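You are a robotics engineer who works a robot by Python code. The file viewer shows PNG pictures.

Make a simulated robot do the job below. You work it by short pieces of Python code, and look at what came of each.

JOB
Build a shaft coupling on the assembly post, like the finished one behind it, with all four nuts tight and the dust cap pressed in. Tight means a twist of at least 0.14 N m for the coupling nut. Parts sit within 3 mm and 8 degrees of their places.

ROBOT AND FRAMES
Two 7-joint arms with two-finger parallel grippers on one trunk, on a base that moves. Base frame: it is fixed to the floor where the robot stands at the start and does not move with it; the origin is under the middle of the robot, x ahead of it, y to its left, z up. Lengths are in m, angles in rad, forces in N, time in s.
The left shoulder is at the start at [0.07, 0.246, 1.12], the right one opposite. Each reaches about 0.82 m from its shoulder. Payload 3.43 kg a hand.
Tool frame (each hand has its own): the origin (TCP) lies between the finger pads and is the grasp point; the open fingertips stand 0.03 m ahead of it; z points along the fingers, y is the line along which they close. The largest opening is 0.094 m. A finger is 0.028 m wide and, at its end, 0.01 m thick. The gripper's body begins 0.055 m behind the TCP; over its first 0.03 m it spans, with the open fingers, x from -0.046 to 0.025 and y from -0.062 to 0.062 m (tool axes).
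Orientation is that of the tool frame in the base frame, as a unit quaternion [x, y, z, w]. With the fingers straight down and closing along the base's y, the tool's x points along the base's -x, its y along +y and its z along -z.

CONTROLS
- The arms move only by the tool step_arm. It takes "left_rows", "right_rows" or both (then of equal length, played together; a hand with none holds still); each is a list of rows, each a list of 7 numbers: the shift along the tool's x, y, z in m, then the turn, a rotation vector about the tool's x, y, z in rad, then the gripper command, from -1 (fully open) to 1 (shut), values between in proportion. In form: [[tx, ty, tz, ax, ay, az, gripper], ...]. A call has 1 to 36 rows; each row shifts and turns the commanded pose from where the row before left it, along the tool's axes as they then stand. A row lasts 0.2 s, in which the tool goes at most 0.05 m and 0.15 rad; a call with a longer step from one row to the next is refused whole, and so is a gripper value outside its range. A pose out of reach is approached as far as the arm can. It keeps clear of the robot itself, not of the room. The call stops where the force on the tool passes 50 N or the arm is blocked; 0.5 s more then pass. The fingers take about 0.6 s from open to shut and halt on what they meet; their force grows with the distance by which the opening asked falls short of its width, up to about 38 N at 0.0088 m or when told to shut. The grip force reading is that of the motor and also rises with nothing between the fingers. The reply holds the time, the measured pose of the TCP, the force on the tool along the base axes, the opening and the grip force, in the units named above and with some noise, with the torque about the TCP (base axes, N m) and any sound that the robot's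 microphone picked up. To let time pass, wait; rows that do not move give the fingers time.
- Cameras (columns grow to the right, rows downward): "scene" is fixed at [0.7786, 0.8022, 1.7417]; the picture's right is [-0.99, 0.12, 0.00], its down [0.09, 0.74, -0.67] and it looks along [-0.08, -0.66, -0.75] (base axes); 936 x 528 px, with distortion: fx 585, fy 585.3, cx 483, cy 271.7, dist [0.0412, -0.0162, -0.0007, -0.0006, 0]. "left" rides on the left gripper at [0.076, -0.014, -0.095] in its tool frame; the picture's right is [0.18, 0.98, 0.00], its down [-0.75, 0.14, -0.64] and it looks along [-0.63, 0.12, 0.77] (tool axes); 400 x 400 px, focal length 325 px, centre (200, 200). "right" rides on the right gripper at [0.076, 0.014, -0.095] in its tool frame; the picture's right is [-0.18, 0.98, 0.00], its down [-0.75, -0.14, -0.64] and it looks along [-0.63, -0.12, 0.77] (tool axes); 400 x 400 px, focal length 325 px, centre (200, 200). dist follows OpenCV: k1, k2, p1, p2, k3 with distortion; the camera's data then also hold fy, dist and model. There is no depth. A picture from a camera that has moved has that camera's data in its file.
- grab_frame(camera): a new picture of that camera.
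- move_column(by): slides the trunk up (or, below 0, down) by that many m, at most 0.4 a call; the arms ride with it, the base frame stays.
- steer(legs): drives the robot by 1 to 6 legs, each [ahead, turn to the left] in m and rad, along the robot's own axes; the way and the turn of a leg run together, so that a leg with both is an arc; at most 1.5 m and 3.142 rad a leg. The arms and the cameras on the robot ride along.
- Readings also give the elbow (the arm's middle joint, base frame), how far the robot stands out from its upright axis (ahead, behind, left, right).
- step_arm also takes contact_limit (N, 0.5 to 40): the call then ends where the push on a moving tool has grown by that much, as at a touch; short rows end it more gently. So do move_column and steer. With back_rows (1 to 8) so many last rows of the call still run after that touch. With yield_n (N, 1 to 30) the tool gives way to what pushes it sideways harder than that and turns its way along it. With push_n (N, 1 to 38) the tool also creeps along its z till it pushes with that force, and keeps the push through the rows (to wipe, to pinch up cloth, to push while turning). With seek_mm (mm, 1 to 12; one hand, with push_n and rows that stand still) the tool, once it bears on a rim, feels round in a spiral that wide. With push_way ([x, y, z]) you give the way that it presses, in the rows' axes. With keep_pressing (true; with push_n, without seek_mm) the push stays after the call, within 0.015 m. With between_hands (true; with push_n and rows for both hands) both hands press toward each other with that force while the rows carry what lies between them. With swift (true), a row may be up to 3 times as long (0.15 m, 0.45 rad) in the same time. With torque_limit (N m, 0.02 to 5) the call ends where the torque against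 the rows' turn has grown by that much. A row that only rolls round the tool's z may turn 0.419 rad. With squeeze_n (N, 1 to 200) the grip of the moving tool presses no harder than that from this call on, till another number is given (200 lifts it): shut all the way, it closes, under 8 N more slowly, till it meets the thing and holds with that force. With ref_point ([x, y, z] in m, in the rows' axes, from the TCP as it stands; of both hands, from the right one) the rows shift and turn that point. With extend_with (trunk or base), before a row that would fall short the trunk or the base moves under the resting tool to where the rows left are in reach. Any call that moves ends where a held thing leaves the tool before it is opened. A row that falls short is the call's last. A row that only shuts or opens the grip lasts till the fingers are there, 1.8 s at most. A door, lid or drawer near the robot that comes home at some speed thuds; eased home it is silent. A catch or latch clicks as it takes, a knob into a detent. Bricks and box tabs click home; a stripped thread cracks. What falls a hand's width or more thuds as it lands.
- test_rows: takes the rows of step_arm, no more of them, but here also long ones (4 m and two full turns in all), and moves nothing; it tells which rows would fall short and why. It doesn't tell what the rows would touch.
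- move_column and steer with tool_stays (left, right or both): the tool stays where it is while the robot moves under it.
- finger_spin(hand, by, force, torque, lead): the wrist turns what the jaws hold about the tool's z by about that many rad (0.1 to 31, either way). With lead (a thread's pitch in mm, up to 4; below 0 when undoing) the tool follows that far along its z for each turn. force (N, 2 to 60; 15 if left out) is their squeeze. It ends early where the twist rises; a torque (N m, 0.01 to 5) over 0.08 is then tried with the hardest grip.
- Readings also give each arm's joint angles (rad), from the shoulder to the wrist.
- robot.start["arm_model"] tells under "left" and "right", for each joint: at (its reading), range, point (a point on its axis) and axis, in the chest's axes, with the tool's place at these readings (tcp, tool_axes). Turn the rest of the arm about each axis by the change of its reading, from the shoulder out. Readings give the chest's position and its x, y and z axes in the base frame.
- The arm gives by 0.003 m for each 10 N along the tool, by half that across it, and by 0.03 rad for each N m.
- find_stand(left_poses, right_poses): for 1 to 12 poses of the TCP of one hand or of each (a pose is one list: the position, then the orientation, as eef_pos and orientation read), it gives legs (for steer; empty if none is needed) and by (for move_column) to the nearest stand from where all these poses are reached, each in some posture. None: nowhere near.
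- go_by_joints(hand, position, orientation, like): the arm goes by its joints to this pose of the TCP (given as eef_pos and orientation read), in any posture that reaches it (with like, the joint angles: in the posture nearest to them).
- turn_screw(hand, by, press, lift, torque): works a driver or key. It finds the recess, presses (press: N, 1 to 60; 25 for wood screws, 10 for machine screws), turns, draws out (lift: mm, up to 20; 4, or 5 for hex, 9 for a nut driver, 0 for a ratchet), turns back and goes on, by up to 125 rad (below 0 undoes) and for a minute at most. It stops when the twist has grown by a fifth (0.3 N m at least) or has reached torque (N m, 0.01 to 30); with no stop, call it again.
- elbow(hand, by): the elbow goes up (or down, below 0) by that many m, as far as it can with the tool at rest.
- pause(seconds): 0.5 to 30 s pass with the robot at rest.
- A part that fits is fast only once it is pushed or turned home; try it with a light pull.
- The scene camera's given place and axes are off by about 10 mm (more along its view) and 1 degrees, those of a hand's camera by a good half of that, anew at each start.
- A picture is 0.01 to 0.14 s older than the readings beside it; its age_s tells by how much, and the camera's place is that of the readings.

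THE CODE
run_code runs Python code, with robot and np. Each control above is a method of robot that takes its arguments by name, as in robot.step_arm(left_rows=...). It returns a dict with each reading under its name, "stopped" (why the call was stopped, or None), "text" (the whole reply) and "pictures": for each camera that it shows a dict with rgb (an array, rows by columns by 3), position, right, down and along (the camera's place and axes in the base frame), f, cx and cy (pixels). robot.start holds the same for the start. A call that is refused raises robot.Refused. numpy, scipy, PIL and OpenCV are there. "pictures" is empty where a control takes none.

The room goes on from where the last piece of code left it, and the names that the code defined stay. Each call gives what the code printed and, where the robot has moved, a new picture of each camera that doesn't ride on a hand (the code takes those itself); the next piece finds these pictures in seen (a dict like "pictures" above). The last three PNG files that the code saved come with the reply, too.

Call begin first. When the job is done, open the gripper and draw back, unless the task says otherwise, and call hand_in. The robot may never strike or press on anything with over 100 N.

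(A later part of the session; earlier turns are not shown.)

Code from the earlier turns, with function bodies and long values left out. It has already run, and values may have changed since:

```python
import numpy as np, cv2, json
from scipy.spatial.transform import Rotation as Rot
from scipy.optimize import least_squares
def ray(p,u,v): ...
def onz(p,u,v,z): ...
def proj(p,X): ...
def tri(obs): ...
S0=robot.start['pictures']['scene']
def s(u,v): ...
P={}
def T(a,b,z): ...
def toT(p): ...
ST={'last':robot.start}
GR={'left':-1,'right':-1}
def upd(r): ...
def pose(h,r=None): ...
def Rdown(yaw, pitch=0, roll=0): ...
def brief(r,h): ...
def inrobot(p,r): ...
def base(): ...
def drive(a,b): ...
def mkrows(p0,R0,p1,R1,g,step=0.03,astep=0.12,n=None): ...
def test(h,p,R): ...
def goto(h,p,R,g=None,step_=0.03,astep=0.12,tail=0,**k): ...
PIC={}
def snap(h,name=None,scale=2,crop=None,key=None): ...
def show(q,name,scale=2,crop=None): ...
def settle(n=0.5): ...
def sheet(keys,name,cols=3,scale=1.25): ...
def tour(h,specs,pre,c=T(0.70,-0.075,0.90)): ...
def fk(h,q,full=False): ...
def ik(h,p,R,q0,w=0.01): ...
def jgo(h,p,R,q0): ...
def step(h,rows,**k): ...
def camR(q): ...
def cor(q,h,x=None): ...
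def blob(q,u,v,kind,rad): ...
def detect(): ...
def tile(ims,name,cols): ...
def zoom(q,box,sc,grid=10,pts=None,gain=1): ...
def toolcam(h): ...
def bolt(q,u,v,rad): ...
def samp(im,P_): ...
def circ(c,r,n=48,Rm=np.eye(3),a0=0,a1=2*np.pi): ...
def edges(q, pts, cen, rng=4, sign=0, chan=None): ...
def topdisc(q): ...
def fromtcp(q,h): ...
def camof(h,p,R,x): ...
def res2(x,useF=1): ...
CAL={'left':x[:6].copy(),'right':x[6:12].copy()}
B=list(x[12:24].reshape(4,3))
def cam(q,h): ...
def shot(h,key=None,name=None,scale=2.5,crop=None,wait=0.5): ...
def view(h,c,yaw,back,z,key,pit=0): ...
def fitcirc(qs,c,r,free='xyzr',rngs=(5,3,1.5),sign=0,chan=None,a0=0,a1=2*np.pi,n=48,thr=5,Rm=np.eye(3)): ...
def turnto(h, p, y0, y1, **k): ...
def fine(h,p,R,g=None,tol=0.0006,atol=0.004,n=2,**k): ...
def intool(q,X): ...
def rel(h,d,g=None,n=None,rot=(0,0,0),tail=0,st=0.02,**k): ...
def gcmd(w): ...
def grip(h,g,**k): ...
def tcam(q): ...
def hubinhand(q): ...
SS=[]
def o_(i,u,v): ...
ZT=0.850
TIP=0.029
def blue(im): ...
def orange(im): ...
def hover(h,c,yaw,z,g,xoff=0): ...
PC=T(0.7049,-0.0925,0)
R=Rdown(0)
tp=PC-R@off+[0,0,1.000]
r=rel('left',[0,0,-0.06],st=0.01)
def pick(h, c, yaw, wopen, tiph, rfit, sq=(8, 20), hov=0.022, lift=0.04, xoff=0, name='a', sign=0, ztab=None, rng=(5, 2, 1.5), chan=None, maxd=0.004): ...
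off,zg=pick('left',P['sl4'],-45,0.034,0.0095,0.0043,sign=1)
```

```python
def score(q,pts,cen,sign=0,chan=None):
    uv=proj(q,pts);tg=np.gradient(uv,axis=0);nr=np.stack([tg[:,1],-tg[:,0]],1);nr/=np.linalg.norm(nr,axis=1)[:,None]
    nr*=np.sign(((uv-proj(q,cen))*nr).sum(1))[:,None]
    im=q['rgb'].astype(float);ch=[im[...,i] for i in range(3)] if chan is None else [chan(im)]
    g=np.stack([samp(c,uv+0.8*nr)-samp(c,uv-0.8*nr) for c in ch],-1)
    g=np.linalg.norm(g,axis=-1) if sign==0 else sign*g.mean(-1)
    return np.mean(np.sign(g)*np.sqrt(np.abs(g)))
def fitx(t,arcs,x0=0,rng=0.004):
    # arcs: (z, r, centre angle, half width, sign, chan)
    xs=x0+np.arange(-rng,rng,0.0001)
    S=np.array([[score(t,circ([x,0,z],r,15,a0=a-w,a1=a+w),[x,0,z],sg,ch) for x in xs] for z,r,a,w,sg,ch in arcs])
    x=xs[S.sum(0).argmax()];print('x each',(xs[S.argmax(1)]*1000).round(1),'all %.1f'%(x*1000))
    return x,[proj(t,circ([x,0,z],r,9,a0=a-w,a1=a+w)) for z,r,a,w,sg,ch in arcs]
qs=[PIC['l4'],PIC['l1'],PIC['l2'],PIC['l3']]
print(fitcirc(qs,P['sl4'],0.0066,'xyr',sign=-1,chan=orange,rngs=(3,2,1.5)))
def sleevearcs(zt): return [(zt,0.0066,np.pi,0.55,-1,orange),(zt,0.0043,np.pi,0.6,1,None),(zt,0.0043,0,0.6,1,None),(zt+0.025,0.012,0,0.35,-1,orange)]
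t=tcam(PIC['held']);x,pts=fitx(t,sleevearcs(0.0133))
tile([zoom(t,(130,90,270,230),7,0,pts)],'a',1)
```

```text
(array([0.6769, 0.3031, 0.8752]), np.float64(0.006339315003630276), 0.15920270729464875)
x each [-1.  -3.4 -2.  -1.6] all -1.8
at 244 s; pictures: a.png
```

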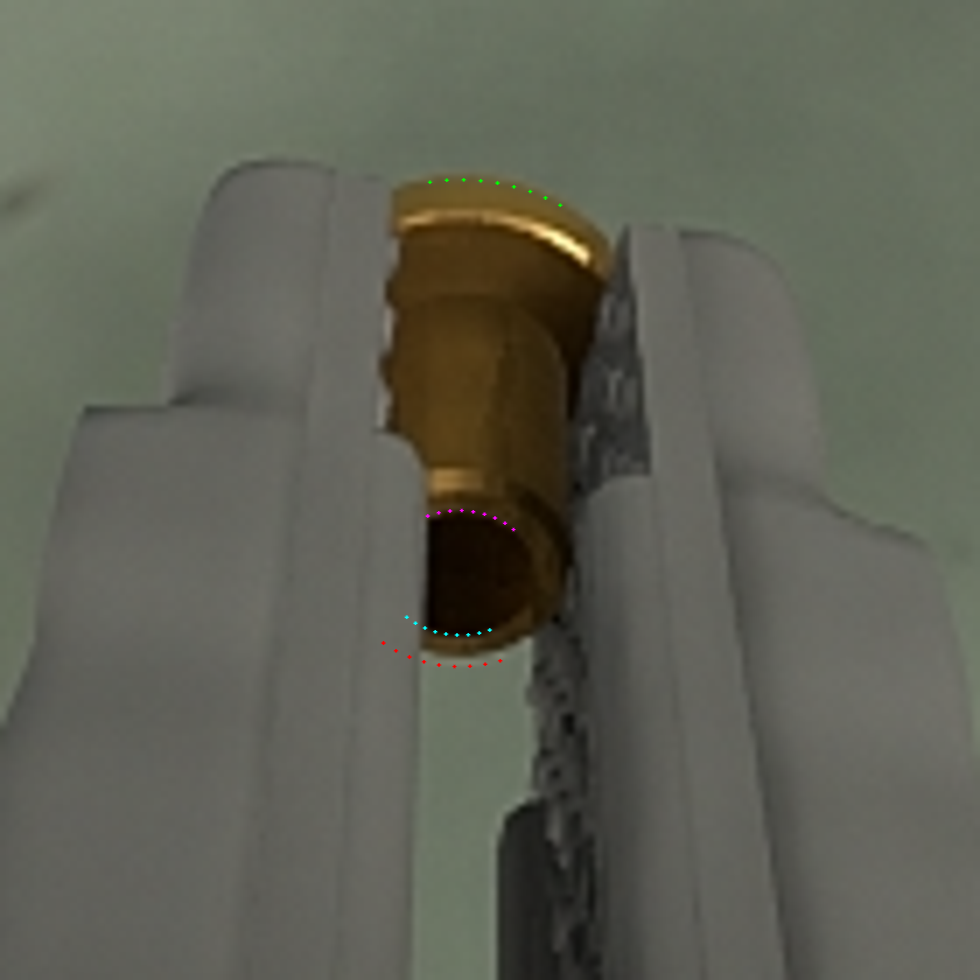

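```python
ANG=[44.7,134.7,224.7,314.7]
SS=[PC+T(0.039*np.cos(np.radians(a)),0.039*np.sin(np.radians(a)),0.9645) for a in ANG]
def above(h,S,yaw,off,z,ztrav=None):
    R=Rdown(yaw);tp=np.r_[S[:2],0]-R@np.array([off[0],off[1],0])
    ztrav=ztrav or z+0.015
    p=pose(h)[0]
    if p[2]<ztrav-0.003: goto(h,np.r_[p[:2],ztrav],pose(h)[1])
    goto(h,tp+[0,0,ztrav],R)
    r=goto(h,tp+[0,0,z],R,step_=0.005);return tp,R
def lower(h,tp,R,z,lim=4,st=0.002):
    r=goto(h,tp+[0,0,z],R,step_=st,contact_limit=lim,tail=0);r2=settle()
    p,R2=pose(h);print('lower: z %.4f'%p[2],'err',(R.T@(p-tp)*1000).round(1)[:2],'stop',bool(r['stopped']),'F',r2[h+'_mean force'],'gap',r2[h+'_finger_gap'])
    return p[2],bool(r['stopped'])
tp,R=above('left',SS[1],-45,[-0.0016,0],1.009)
q=shot('left');p=pose('left')[0];print((R.T@(p-tp)*1000).round(1))
ims=[zoom(q,(50,0,350,300),2.6,0,[proj(q,SS),proj(q,circ(np.r_[SS[1][:2],0.925],0.0035,12)),proj(q,circ(PC+[0,0,0.925],0.0552))])]
lower('left',tp,R,0.990,3)
q=shot('left',wait=0);ims.append(zoom(q,(50,0,350,300),2.6,0));tile(ims,'a',2)
```

```text
STOP stopped in row 4 (left hand): the held thing left the tool; the commanded pose is now the measured one
[   -1.2     2.3 -1008.4]
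STOP stopped in row 10 (left hand): the force on the tool changed by as much as was asked; the commanded pose now lies on the row's line, as far along as the tool got
lower: z 0.9951 err [ 0.2 -1. ] stop True F [0.1, 0.25, 0.35] gap 0.0001
at 252 s; pictures: scene, a.png
```

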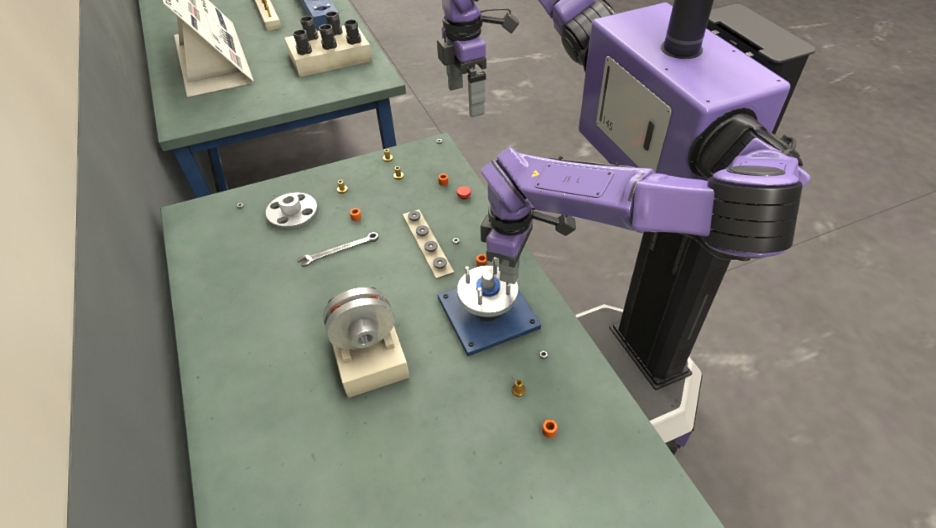

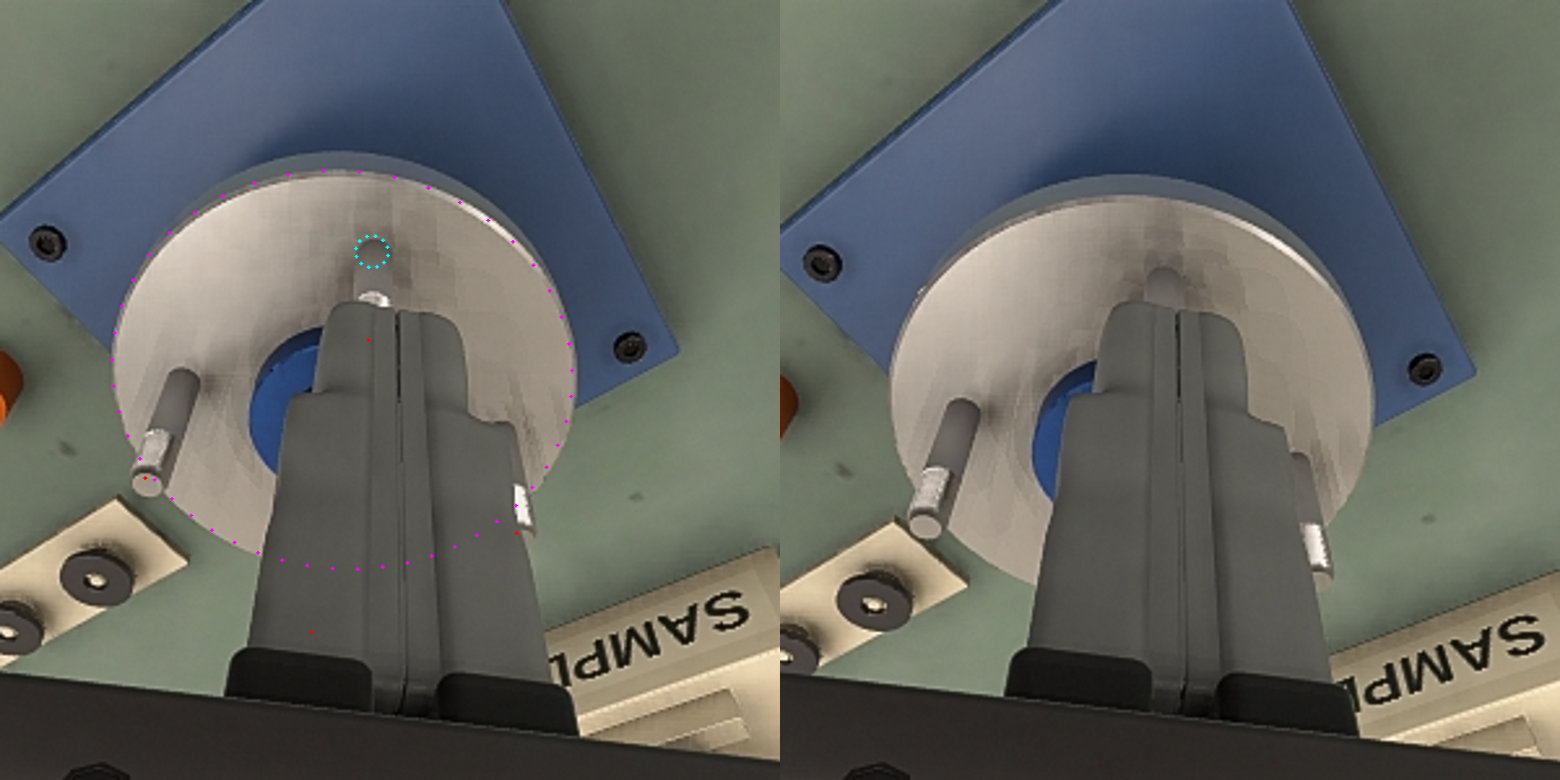

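```python
LOG=[]
KNOWN=('time_s','left_','right_','trunk travel','robot x','stands out','chest ','left joints allow','right joints allow')
def upd(r):
    if 'left_eef_pos' in r: ST['last']=r
    LOG.append(r['text'])
    for l in r['text'].split('\n'):
        if not l.startswith(KNOWN) and 'changed by as much as was asked' not in l: print('  >>',l[:330])
    return r
def step(h,rows,**k):
    r=upd(robot.step_arm(**{h+'_rows':rows},**k));GR[h]=rows[-1][6]
    if r['stopped'] and not ('contact_limit' in k or 'torque_limit' in k or 'seek_mm' in k or 'push_n' in k): raise Exception(r['stopped'])
    if r['stopped'] and 'left the tool' in r['stopped']: raise Exception(r['stopped'])
    if 'out of reach' in r['text']: raise Exception('out of reach')
    return r
def goto(h,p,R,g=None,step_=0.03,astep=0.12,tail=0,**k):
    g=GR[h] if g is None else g
    p0,R0=pose(h)
    rows=mkrows(p0,R0,np.array(p,float),R,g,step_,astep)+[[0,0,0,0,0,0,g]]*tail
    for i in range(0,len(rows),36):
        r=step(h,rows[i:i+36],**k)
        if r['stopped']: break
    return r
rel('left',[0,0,-0.03])
g0=onz(seen['scene'],518,392,0.855)-onz(S0,516,396,0.855)+P['sl4'];print(toT(g0))
goto('left',T(0.72,0.08,1.025),Rdown(-45),g=gcmd(0.05))
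view('left',g0,-45,0.01,0.95,'l5');view('left',g0,0,0.01,0.95,'l6')
sheet(['l5','l6'],'a',2,2)
```

```text
[0.7294 0.0852 0.8752]
at 258 s; pictures: scene, a.png
```

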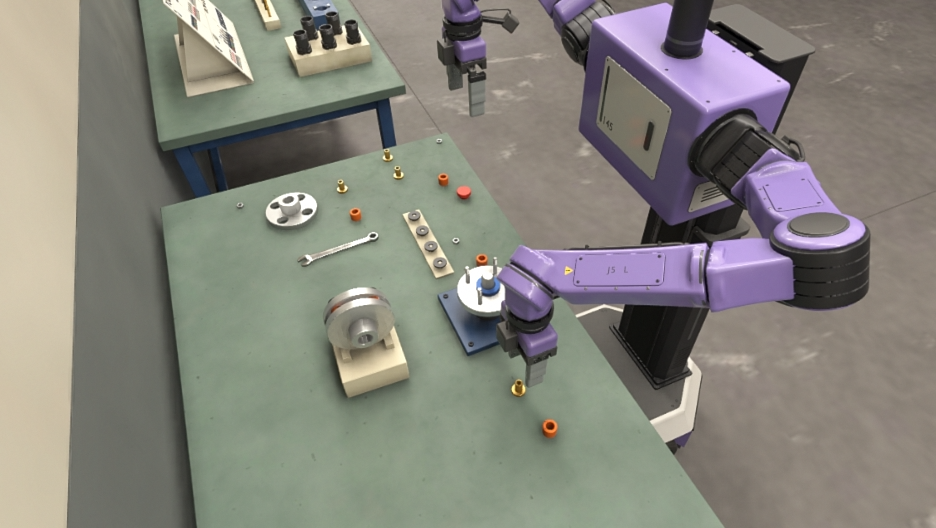

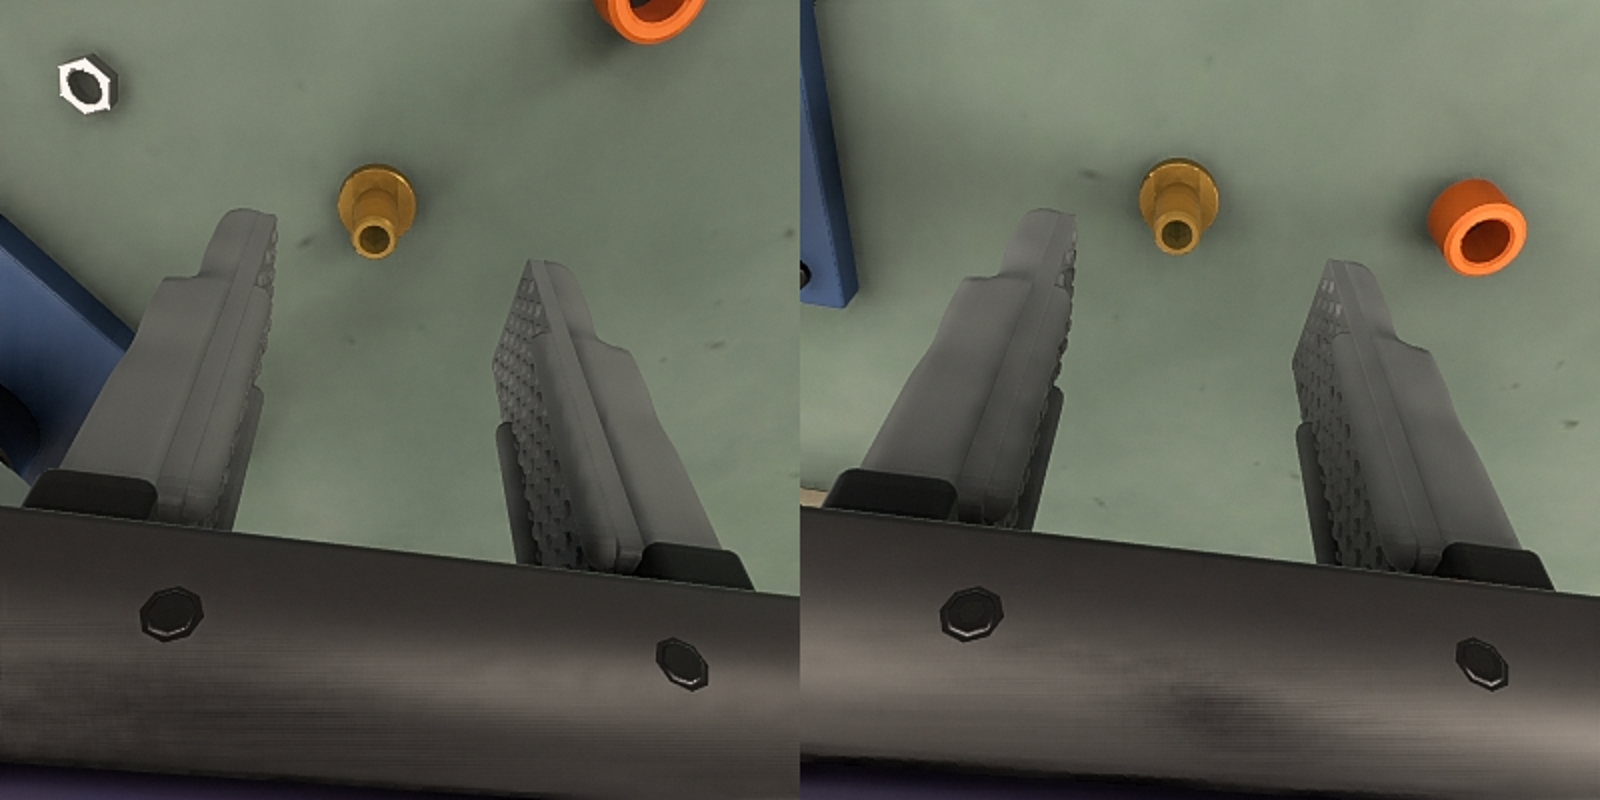

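```python
X,e=tri([(PIC['l5'],374/2,237/2),(PIC['l6'],377/2,234/2)]);print(toT(X),e)
P['sl4']=onz(PIC['l6'],377/2,234/2,0.8752)
def pick(h,c,yaw,wopen,tiph,rfit,sq=(8,200),hov=0.022,lift=0.008,xoff=0,name='a',sign=0,ztab=None,rng=(5,2,1.5),chan=None,maxd=0.004,arcs=None):
    ztab=ZT if ztab is None else ztab
    hover(h,c,yaw,c[2]+hov+TIP,gcmd(wopen),xoff)
    q=shot(h)
    cc,r_,e=fitcirc([q],c,rfit,'xy',rngs=rng,sign=sign,chan=chan);print('seen',toT(cc),'moved',((cc-c)*1000).round(1),round(e,2))
    ims=[zoom(q,(70,20,330,280),2.5,0,[proj(q,circ(cc,rfit,16))])]
    if np.linalg.norm(cc-c)>maxd: tile(ims,name,1);raise Exception('not where expected')
    R=Rdown(yaw);zt=ztab+tiph+TIP
    r=goto(h,np.r_[cc[:2],zt]-R[:,0]*xoff,R,step_=0.004,contact_limit=3);brief(r,h)
    if r['stopped'] and pose(h)[0][2]>zt+0.002: tile(ims,name,1);raise Exception('touched early')
    for s in sq: r=grip(h,1,squeeze_n=s)
    brief(r,h);zg=pose(h)[0][2]
    r=rel(h,[0,0,-lift],st=0.004)
    q2=shot(h,'held');t=tcam(q2);brief(ST['last'],h)
    x,pts=fitx(t,arcs(zt-c[2]),xoff)
    ims.append(zoom(t,(130,90,270,230),4.64,0,pts));tile(ims,name,2)
    return x,zg
def sleevearcs(zt): return [(zt,0.006,np.pi,0.45,-1,orange),(zt,0.0043,0,0.6,1,None),(zt+0.025,0.012,0,0.35,-1,orange)]
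x,zg=pick('left',P['sl4'],-45,0.034,0.0075,0.0043,sign=1,arcs=sleevearcs)
ims=[]
for i in range(4):
    r=rel('left',[0.01*(-1)**i,0,0],n=1,tail=2);q=shot('left',wait=1.5);print(ST['last']['left_finger_gap'],ST['last']['left_grip_force']);t=tcam(q)
    x,pts=fitx(t,sleevearcs(0.0113));ims.append(zoom(t,(160,90,240,230),4.5,10,pts))
tile(ims,'b',4)
```

```text
[0.7274 0.0816 0.8747] [0.0002, 0.0002]
seen [0.7281 0.0819 0.8752] moved [0.5 0.6 0. ] 0.01
left t 264.4 T [0.7284 0.081  0.8861] z [ 0.0019 -0.0005 -1.    ] yaw -45.2 F [-0.2, -0.4, -0.2] M [-0.01, -0.03, 0.0] gap 0.0336 gf 0.1 stop None
left t 267.5 T [0.7285 0.0802 0.8871] z [ 0.0005  0.0019 -1.    ] yaw -45.2 F [0.3, 0.2, 0.0] M [0.03, 0.01, 0.0] gap 0.0118 gf 35.3 stop None
left t 269.0 T [0.7287 0.0813 0.895 ] z [ 0.0005  0.0019 -1.    ] yaw -45.2 F [0.1, -0.4, 0.2] M [-0.03, -0.01, 0.0] gap 0.0118 gf 35.1 stop None
x each [1.1 2.4 1.3] all 1.0
0.0118 35.3
x each [1.3 2.4 1.3] all 1.1
0.0118 35.9
x each [1.1 2.4 1.3] all 1.0
0.0118 34.9
x each [1.2 2.4 1.4] all 1.1
0.0118 34.8
x each [1.  2.4 1.3] all 1.0
at 278 s; pictures: scene, a.png, b.png
```

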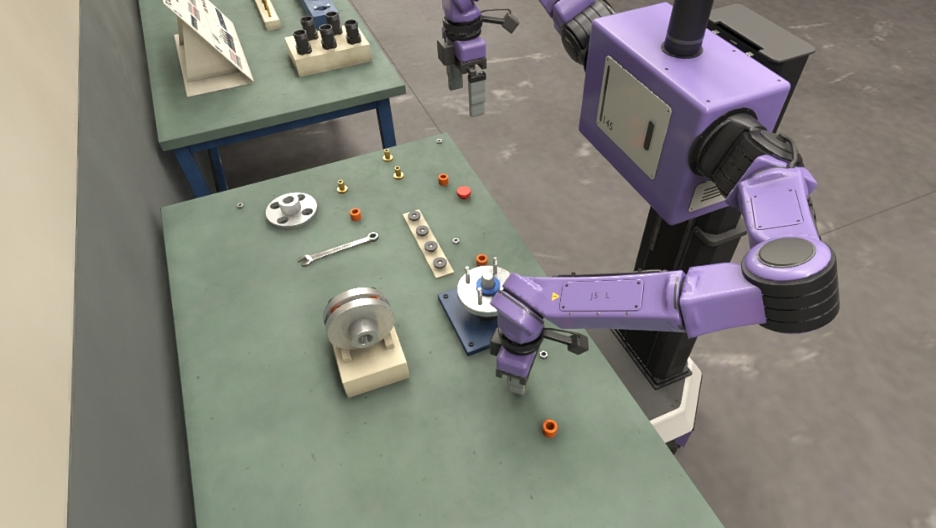

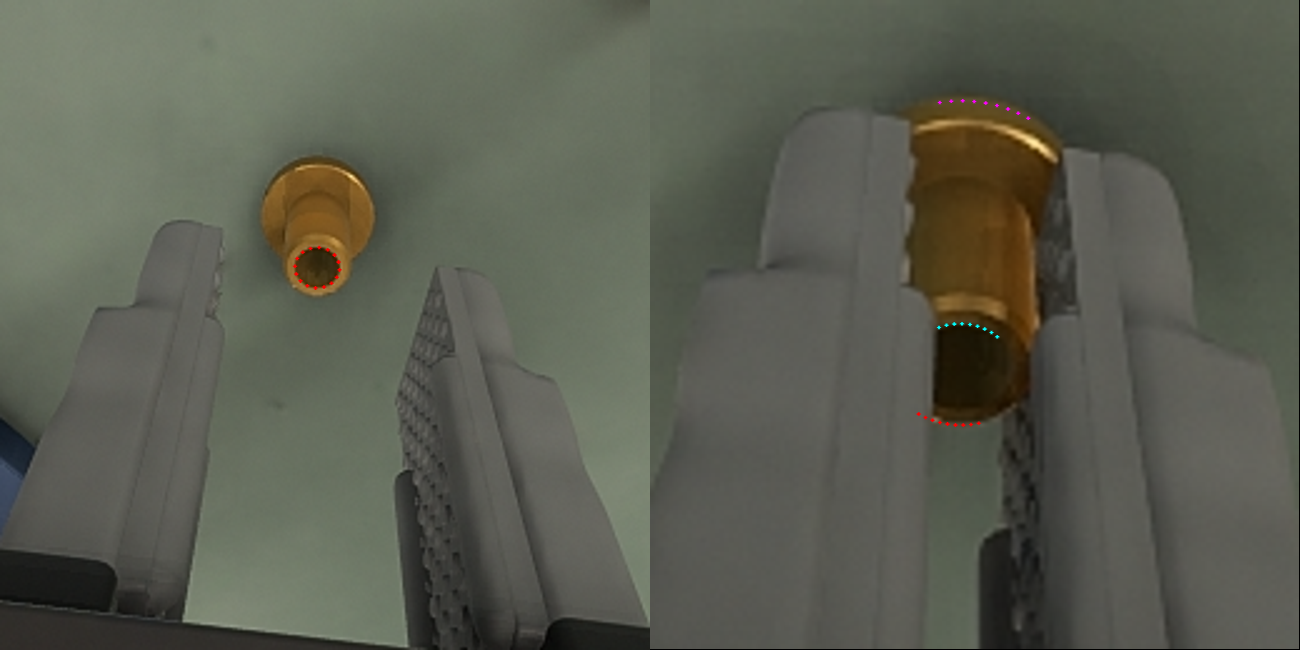

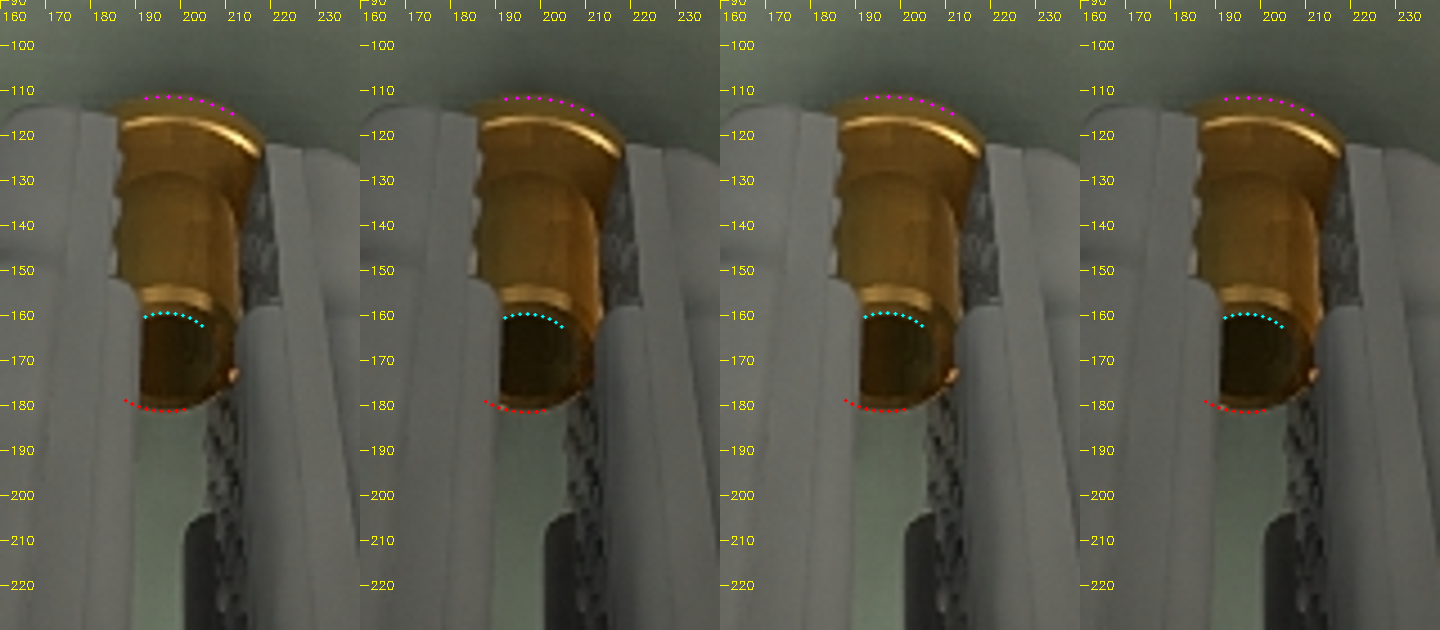

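```python
def above(h,S,yaw,off,z,ztrav=None,sp=0.02):
    R=Rdown(yaw);tp=np.r_[S[:2],0]-R@np.array([off[0],off[1],0])
    ztrav=ztrav or z+0.015
    p=pose(h)[0]
    if p[2]<ztrav-0.003: goto(h,np.r_[p[:2],ztrav],pose(h)[1],step_=0.012)
    goto(h,tp+[0,0,ztrav],R,step_=sp,astep=0.1)
    r=goto(h,tp+[0,0,z],R,step_=0.005);return tp,R
tp,R=above('left',SS[1],-45,[0.0011,0],1.007)
q=shot('left');p=pose('left')[0];print((R.T@(p-tp)*1000).round(1))
ims=[zoom(q,(50,0,350,300),2.6,0,[proj(q,SS),proj(q,circ(np.r_[SS[1][:2],0.925],0.0035,12)),proj(q,circ(PC+[0,0,0.925],0.0552))])]
lower('left',tp,R,0.990,3)
q=shot('left',wait=0);ims.append(zoom(q,(50,0,350,300),2.6,0));tile(ims,'a',2)
```

```text
[   -0.2     0.7 -1005.8]
lower: z 1.0025 err [-0.3 -1.3] stop True F [-0.05, 0.1, -0.36] gap 0.0118
at 287 s; pictures: scene, a.png
```

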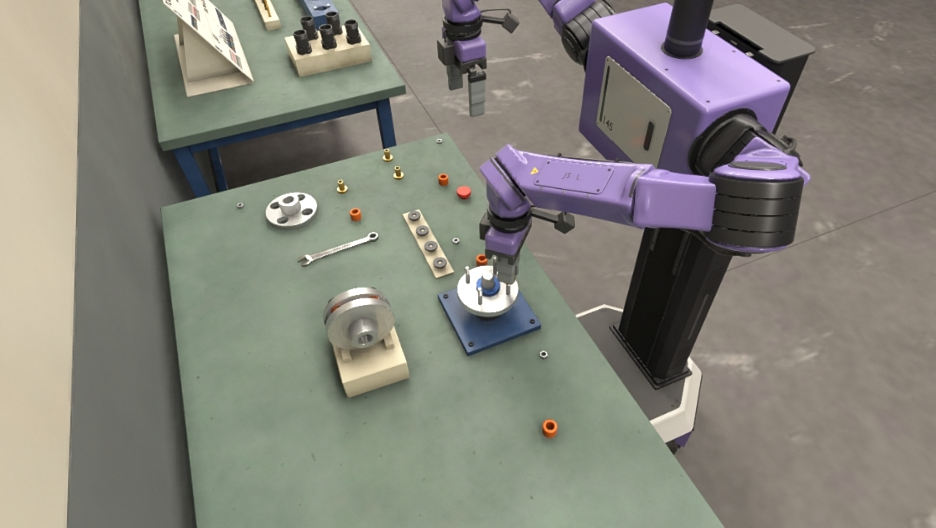

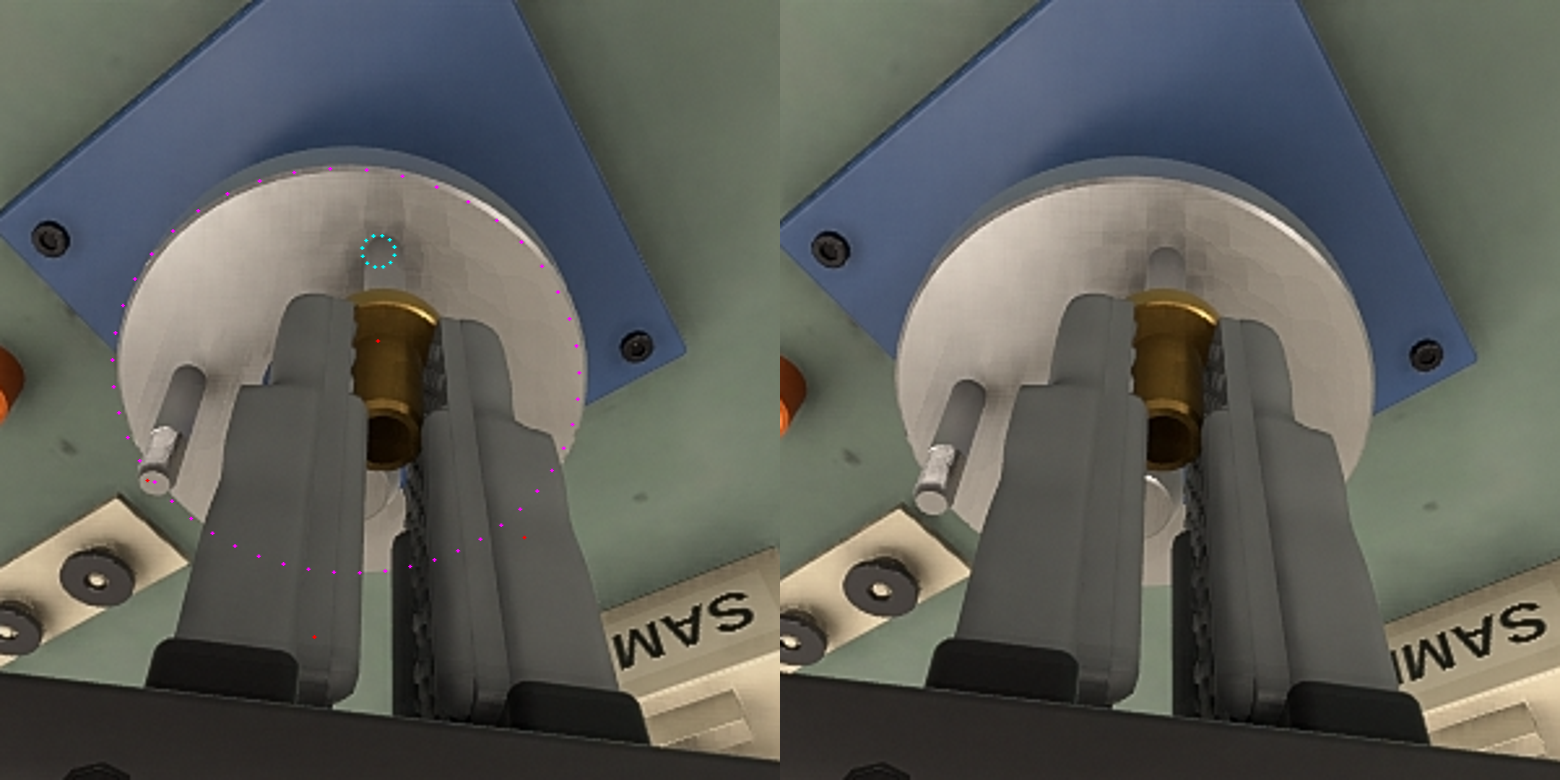

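```python
r=rel('left',[0.0003,0.0013,-0.001],n=1,tail=1);brief(r,'left')
r=rel('left',[0,0,0],n=3,push_n=6,seek_mm=3);brief(r,'left')
q=shot('left');p=pose('left')[0];print((R.T@(p-tp)*1000).round(1))
tile([zoom(q,(50,0,350,300),3,0)],'a',1)
```

```text
left t 287.3 T [ 0.6791 -0.0652  1.0018] z [-0.0034 -0.0053 -1.    ] yaw -45.2 F [0.1, 0.3, -1.0] M [-0.01, 0.02, 0.01] gap 0.0118 gf 34.9 stop None
  >> the left tool went since the first touch: [0.0019, -0.0003, 0.0001]
  >> stopped in row 3 (left hand): it sank and bears again, or is held from two sides; the commanded pose is now the measured one
left t 297.5 T [ 0.6812 -0.0671  0.9639] z [-0.0034  0.0029 -1.    ] yaw -45.3 F [-1.9, 0.9, 0.3] M [0.01, 0.05, 0.03] gap 0.0118 gf 34.9 stop stopped in row 3 (left hand): it sank and bears again, or is held from two sides; the commanded pose is now the measured one
[  -3.2    1.  -963.9]
at 298 s; pictures: scene, a.png
```

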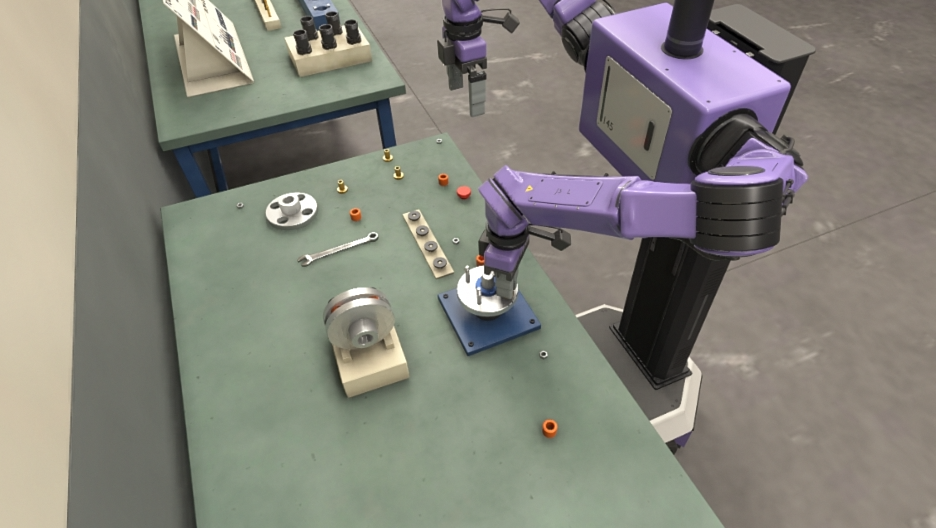

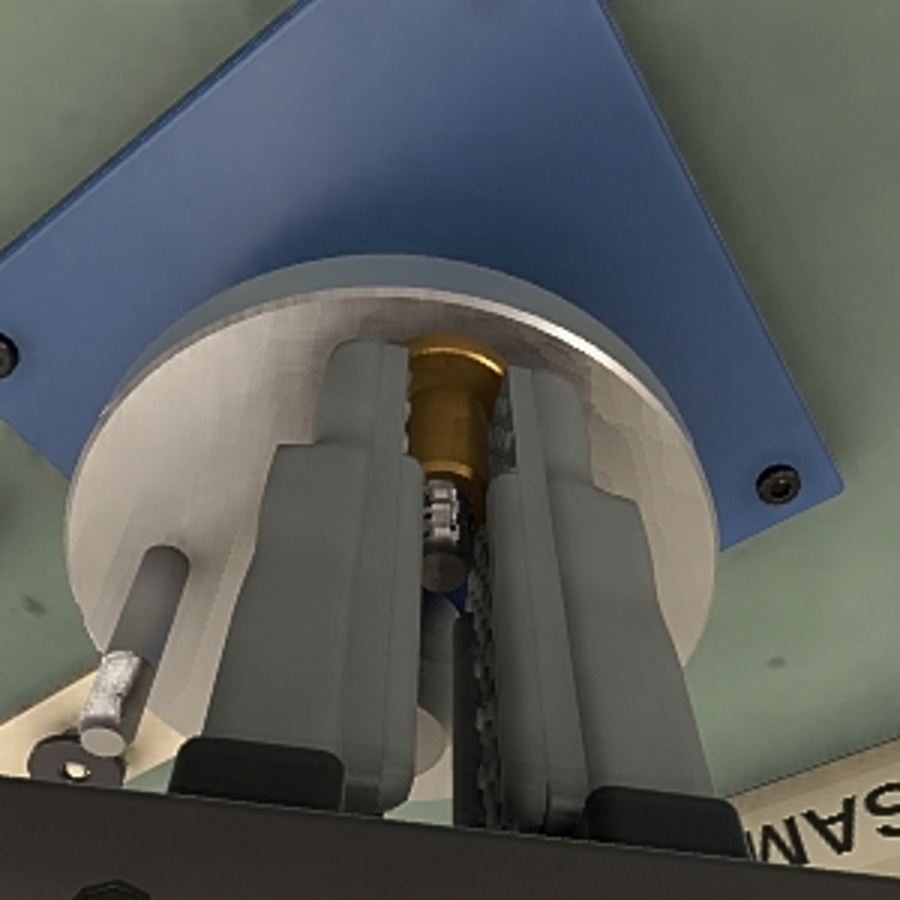

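```python
r=rel('left',[0.002,-0.0006,0],n=1,tail=1)
r=grip('left',gcmd(0.026));r=rel('left',[0,0,-0.055],st=0.01)
q=shot('left','a5')
ims=[zoom(q,(50,0,350,300),2.5,0,[proj(q,circ(np.r_[SS[1][:2],0.925+0.025],0.0063,16)),proj(q,circ(np.r_[SS[1][:2],0.925+0.004],0.012,16))])]
goto('left',T(0.68,0.17,1.03),Rdown(-45))
P['sl1']=T(0.726,-0.622,0.8752);P['sl2']=T(0.724,-0.55,0.8752);P['sl3']=T(0.858,-0.554,0.8752)
view('right',T(0.72,-0.55,0),0,0.04,1.04,'m1');view('right',T(0.66,-0.50,0),45,0.0,1.04,'m2');view('right',T(0.80,-0.50,0),0,0.0,1.04,'m3');view('right',T(0.70,-0.33,0),10,0.01,1.04,'m4')
sheet(['m1','m2','m3','m4'],'b',2,1.75);tile(ims,'a',1);print(ST['last']['right_joint angles'])
```

```text
[2.327, 0.646, 0.934, 1.951, -0.611, -1.511, 1.29]
at 314 s; pictures: scene, b.png, a.png
```

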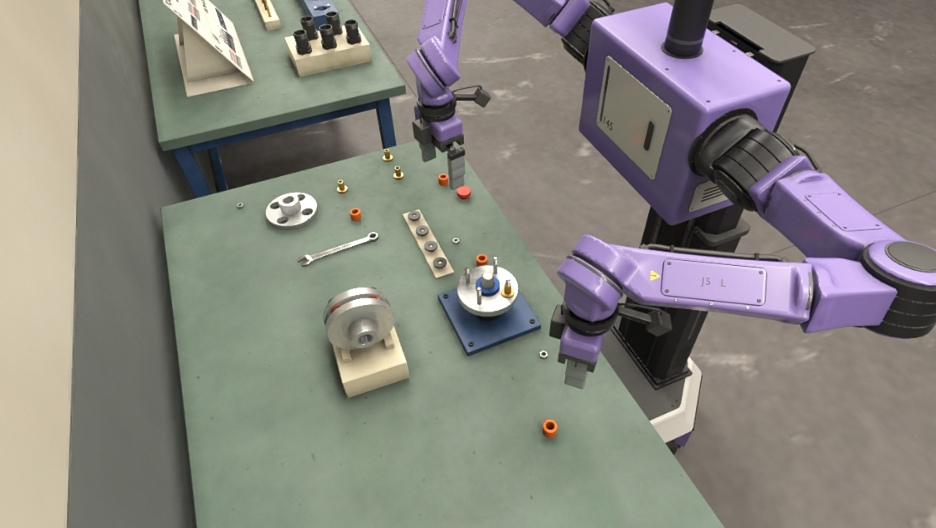

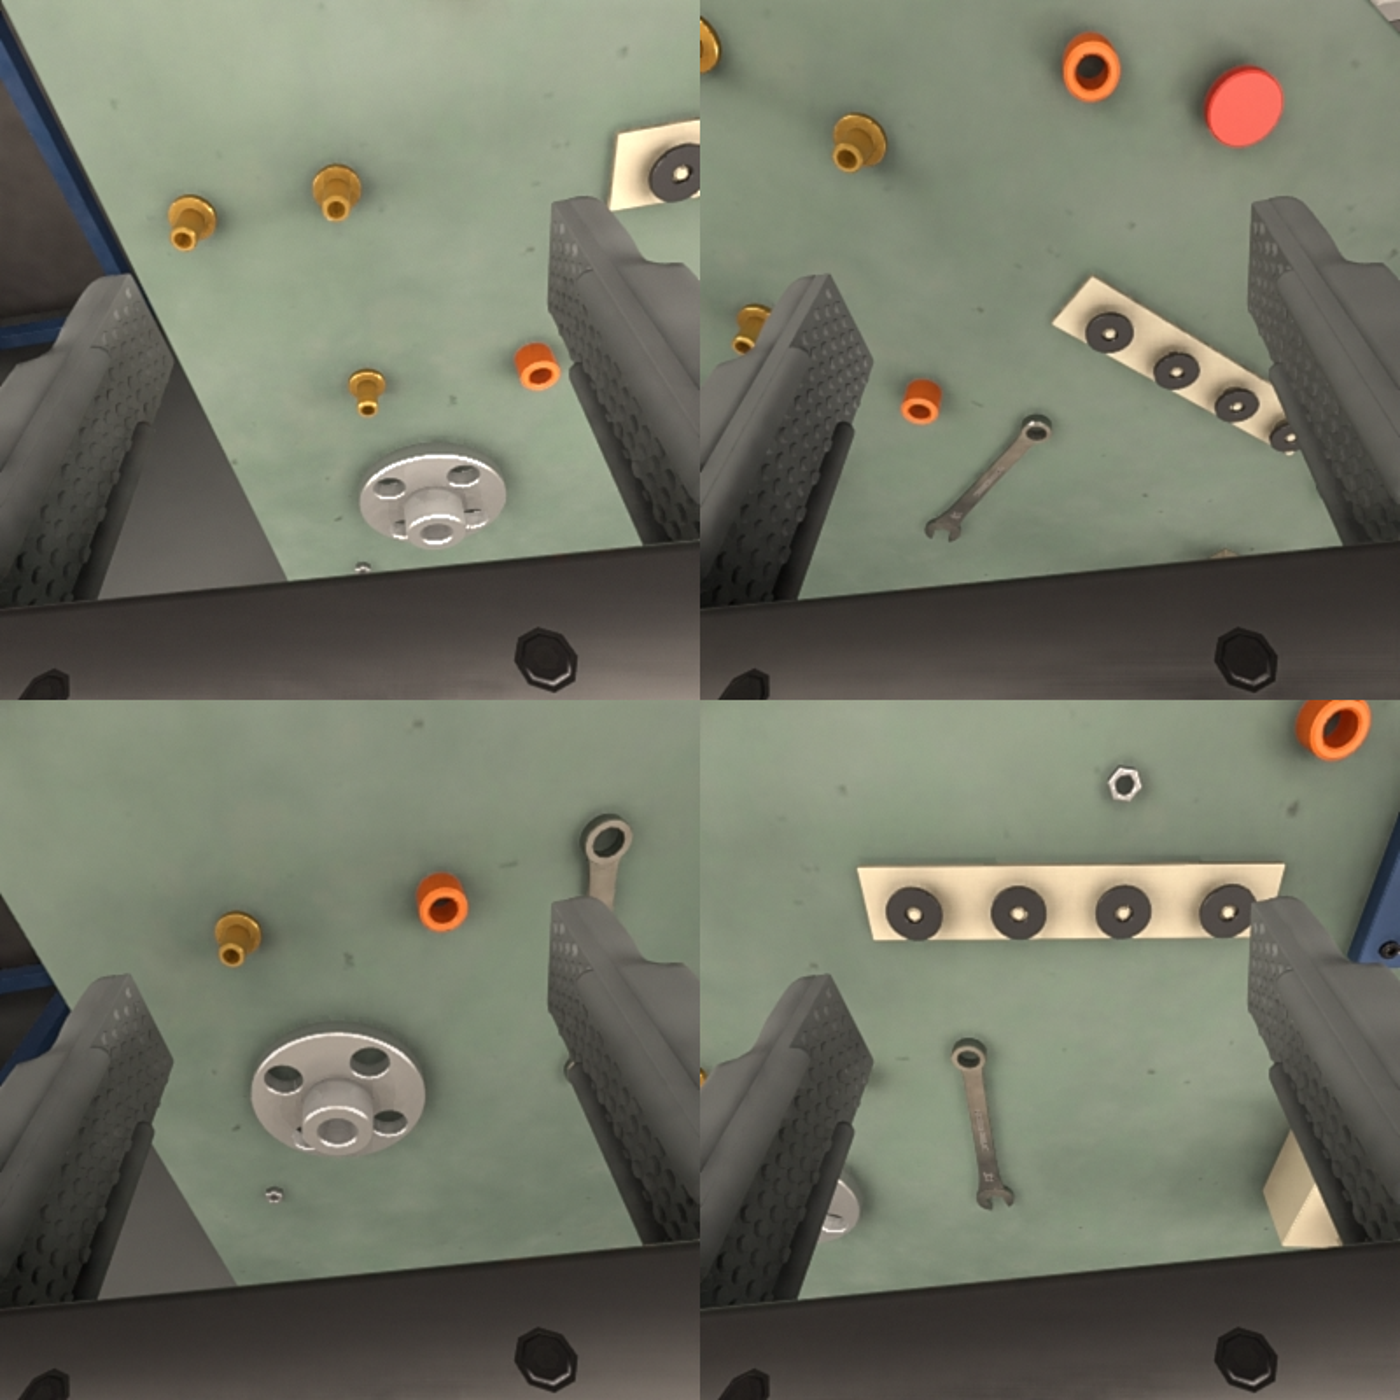

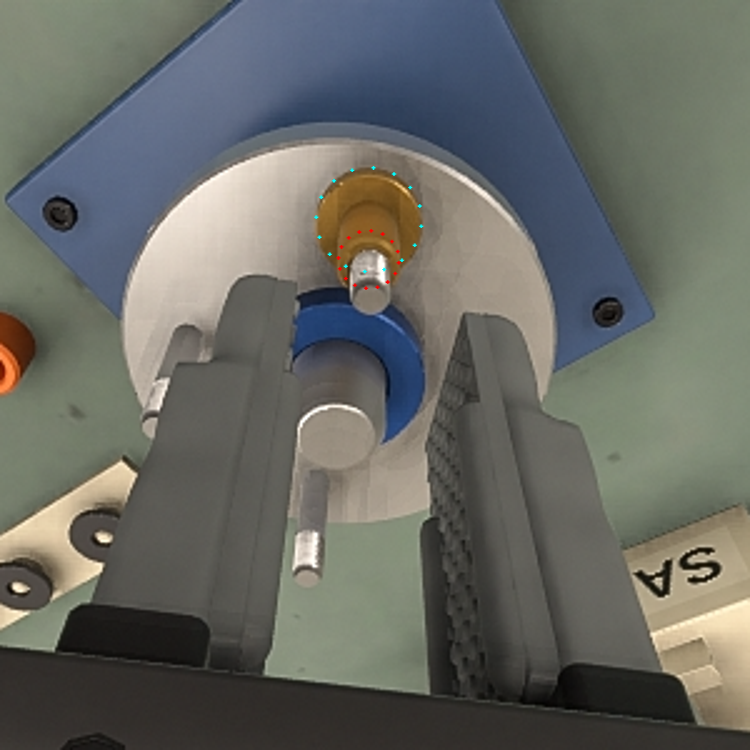

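```python
Ms=[PIC[k] for k in ['m1','m2','m3','m4']]
def m_(i,u,v): return (Ms[i],(u%700)/1.75,(v%700)/1.75)
for k,z,oo in [('sl1',.8752,[m_(0,183,238)]),('sl2',.8752,[m_(0,337,207),m_(1,847,158)]),('sl3',.8752,[m_(0,368,407),m_(2,232,954)]),('b1',.8707,[m_(1,1091,70)]),('b2',.8707,[m_(0,541,373),m_(1,921,409),m_(2,443,909)]),('b3',.8707,[m_(3,1335,729)]),('nutC',.858,[m_(3,1125,784)]),('cap',.868,[m_(1,1245,107)]),('hubU',.89,[m_(0,435,531),m_(2,337,1131)]),('nutB',.858,[m_(0,363,570),m_(2,274,1197)]),
  ('w1',.866,[m_(1,1109,333),m_(3,914,914)]),('w2',.866,[m_(1,1176,371),m_(3,1019,913)]),('w3',.866,[m_(1,1237,406),m_(3,1123,912)]),('w4',.866,[m_(3,1227,911)])]:
    P[k]=onz(*oo[-1],z);print(k,toT(P[k]),toT(tri(oo)[0]) if len(oo)>1 else '')
def locate(q,verbose=True):
    h=q['h'];p,R=q['tcp'];ob=[]
    for j,b in enumerate(B):
        u,v=proj(q,b)[0];rad=325*0.0075/((b-q['position'])@q['along'])
        if not(0<u<400 and 0<v<400): continue
        c=bolt(q,u,v,rad)
        if c is not None and np.hypot(*(c-[u,v]))<7: ob.append((j,c))
    def f(x):
        c=camof(h,p+x[:3],Rot.from_rotvec(x[3:]).as_matrix()@R,CAL[h])
        return np.concatenate([(proj(c,B[j])[0]-u)/0.3 for j,u in ob]+[x[:3]/0.0007,x[3:]/0.0015])
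    x=least_squares(f,np.zeros(6),x_scale=0.001).x
    o=camof(h,p+x[:3],Rot.from_rotvec(x[3:]).as_matrix()@R,CAL[h]);o.update(rgb=q['rgb'],h=h,tcp=(p+x[:3],Rot.from_rotvec(x[3:]).as_matrix()@R))
    if verbose: print('locate',len(ob),'screws',(R.T@x[:3]*1000).round(1),(x[3:]*1000).round(1))
    return o
ims=[]
for k in ['a1','a2','a3','a4','a5','r3']:
    q=locate(PIC[k])
    for j in range(4):
        u,v=proj(q,SS[j])[0];ims.append(zoom(q,(u-14,v-14,u+14,v+14),6,0,[proj(q,circ(SS[j],0.003,10)),proj(PIC[k],SS[j])]))
tile(ims,'a',8)
```

```text
sl1 [ 0.7251 -0.6381  0.8752] 
sl2 [ 0.7249 -0.5618  0.8752] [ 0.7114 -0.5593  0.9005]
sl3 [ 0.8598 -0.5671  0.8752] [ 0.8637 -0.5697  0.868 ]
b1 [ 0.6359 -0.4939  0.8707] 
b2 [ 0.8563 -0.4616  0.8707] [ 0.8599 -0.461   0.8636]
b3 [ 0.6619 -0.2182  0.8707] 
nutC [ 0.6847 -0.2983  0.858 ] 
cap [ 0.6106 -0.4302  0.868 ] 
hubU [ 0.9809 -0.5371  0.89  ] [ 0.9928 -0.5398  0.8793]
nutB [ 1.0816 -0.607   0.858 ] [ 1.0968 -0.6122  0.8465]
w1 [ 0.7417 -0.3989  0.866 ] [ 0.7428 -0.3995  0.8636]
w2 [ 0.7416 -0.3471  0.866 ] [ 0.7431 -0.3473  0.863 ]
w3 [ 0.7416 -0.2959  0.866 ] [ 0.7424 -0.2956  0.8643]
w4 [ 0.7416 -0.2448  0.866 ] 
locate 2 screws [-0.3  0.2 -0.2] [ 0.2 -0.3 -0.4]
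locate 0 screws [0. 0. 0.] [0. 0. 0.]
locate 1 screws [ 0.4  0.8 -0.2] [ 0.5 -0.5 -0. ]
locate 1 screws [ 0.3  0.3 -0. ] [-0.1 -0.2  0. ]
locate 2 screws [-0.3  0.5  1. ] [ 0.1 -0.1  0.6]
locate 0 screws [0. 0. 0.] [0. 0. 0.]
at 314 s; pictures: a.png
```

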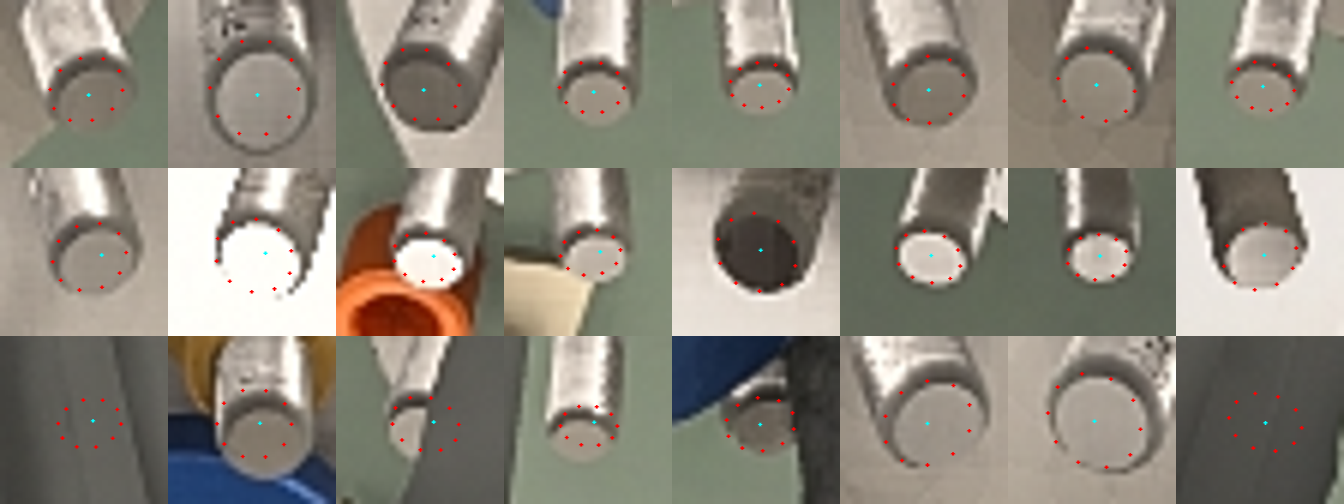

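```python
for s__ in SS: s__[2]=0.966
goto('right',np.r_[P['sl2'][:2],1.0],Rdown(45),g=gcmd(0.034))
x,zg=pick('right',P['sl2'],45,0.034,0.0075,0.0043,sign=1,arcs=sleevearcs)
```

```text
seen [ 0.7256 -0.5608  0.8752] moved [0.4 1.1 0. ] 0.03
right t 321.6 T [ 0.7229 -0.5612  0.8873] z [ 0.0027 -0.0007 -1.    ] yaw 45.2 F [0.2, 0.3, -0.5] M [0.01, 0.02, 0.01] gap 0.0341 gf 0.1 stop None
right t 324.7 T [ 0.7234 -0.5614  0.8877] z [ 0.0038 -0.0024 -1.    ] yaw 45.2 F [0.9, 0.2, 0.9] M [-0.03, -0.02, -0.03] gap 0.012 gf 34.3 stop None
right t 326.0 T [ 0.7249 -0.5606  0.8948] z [ 0.0038 -0.0024 -1.    ] yaw 45.2 F [-0.6, 0.3, -0.7] M [0.05, 0.0, -0.02] gap 0.012 gf 34.4 stop None
x each [ 0.4  1.  -0. ] all 0.8
at 326 s; pictures: scene, a.png
```

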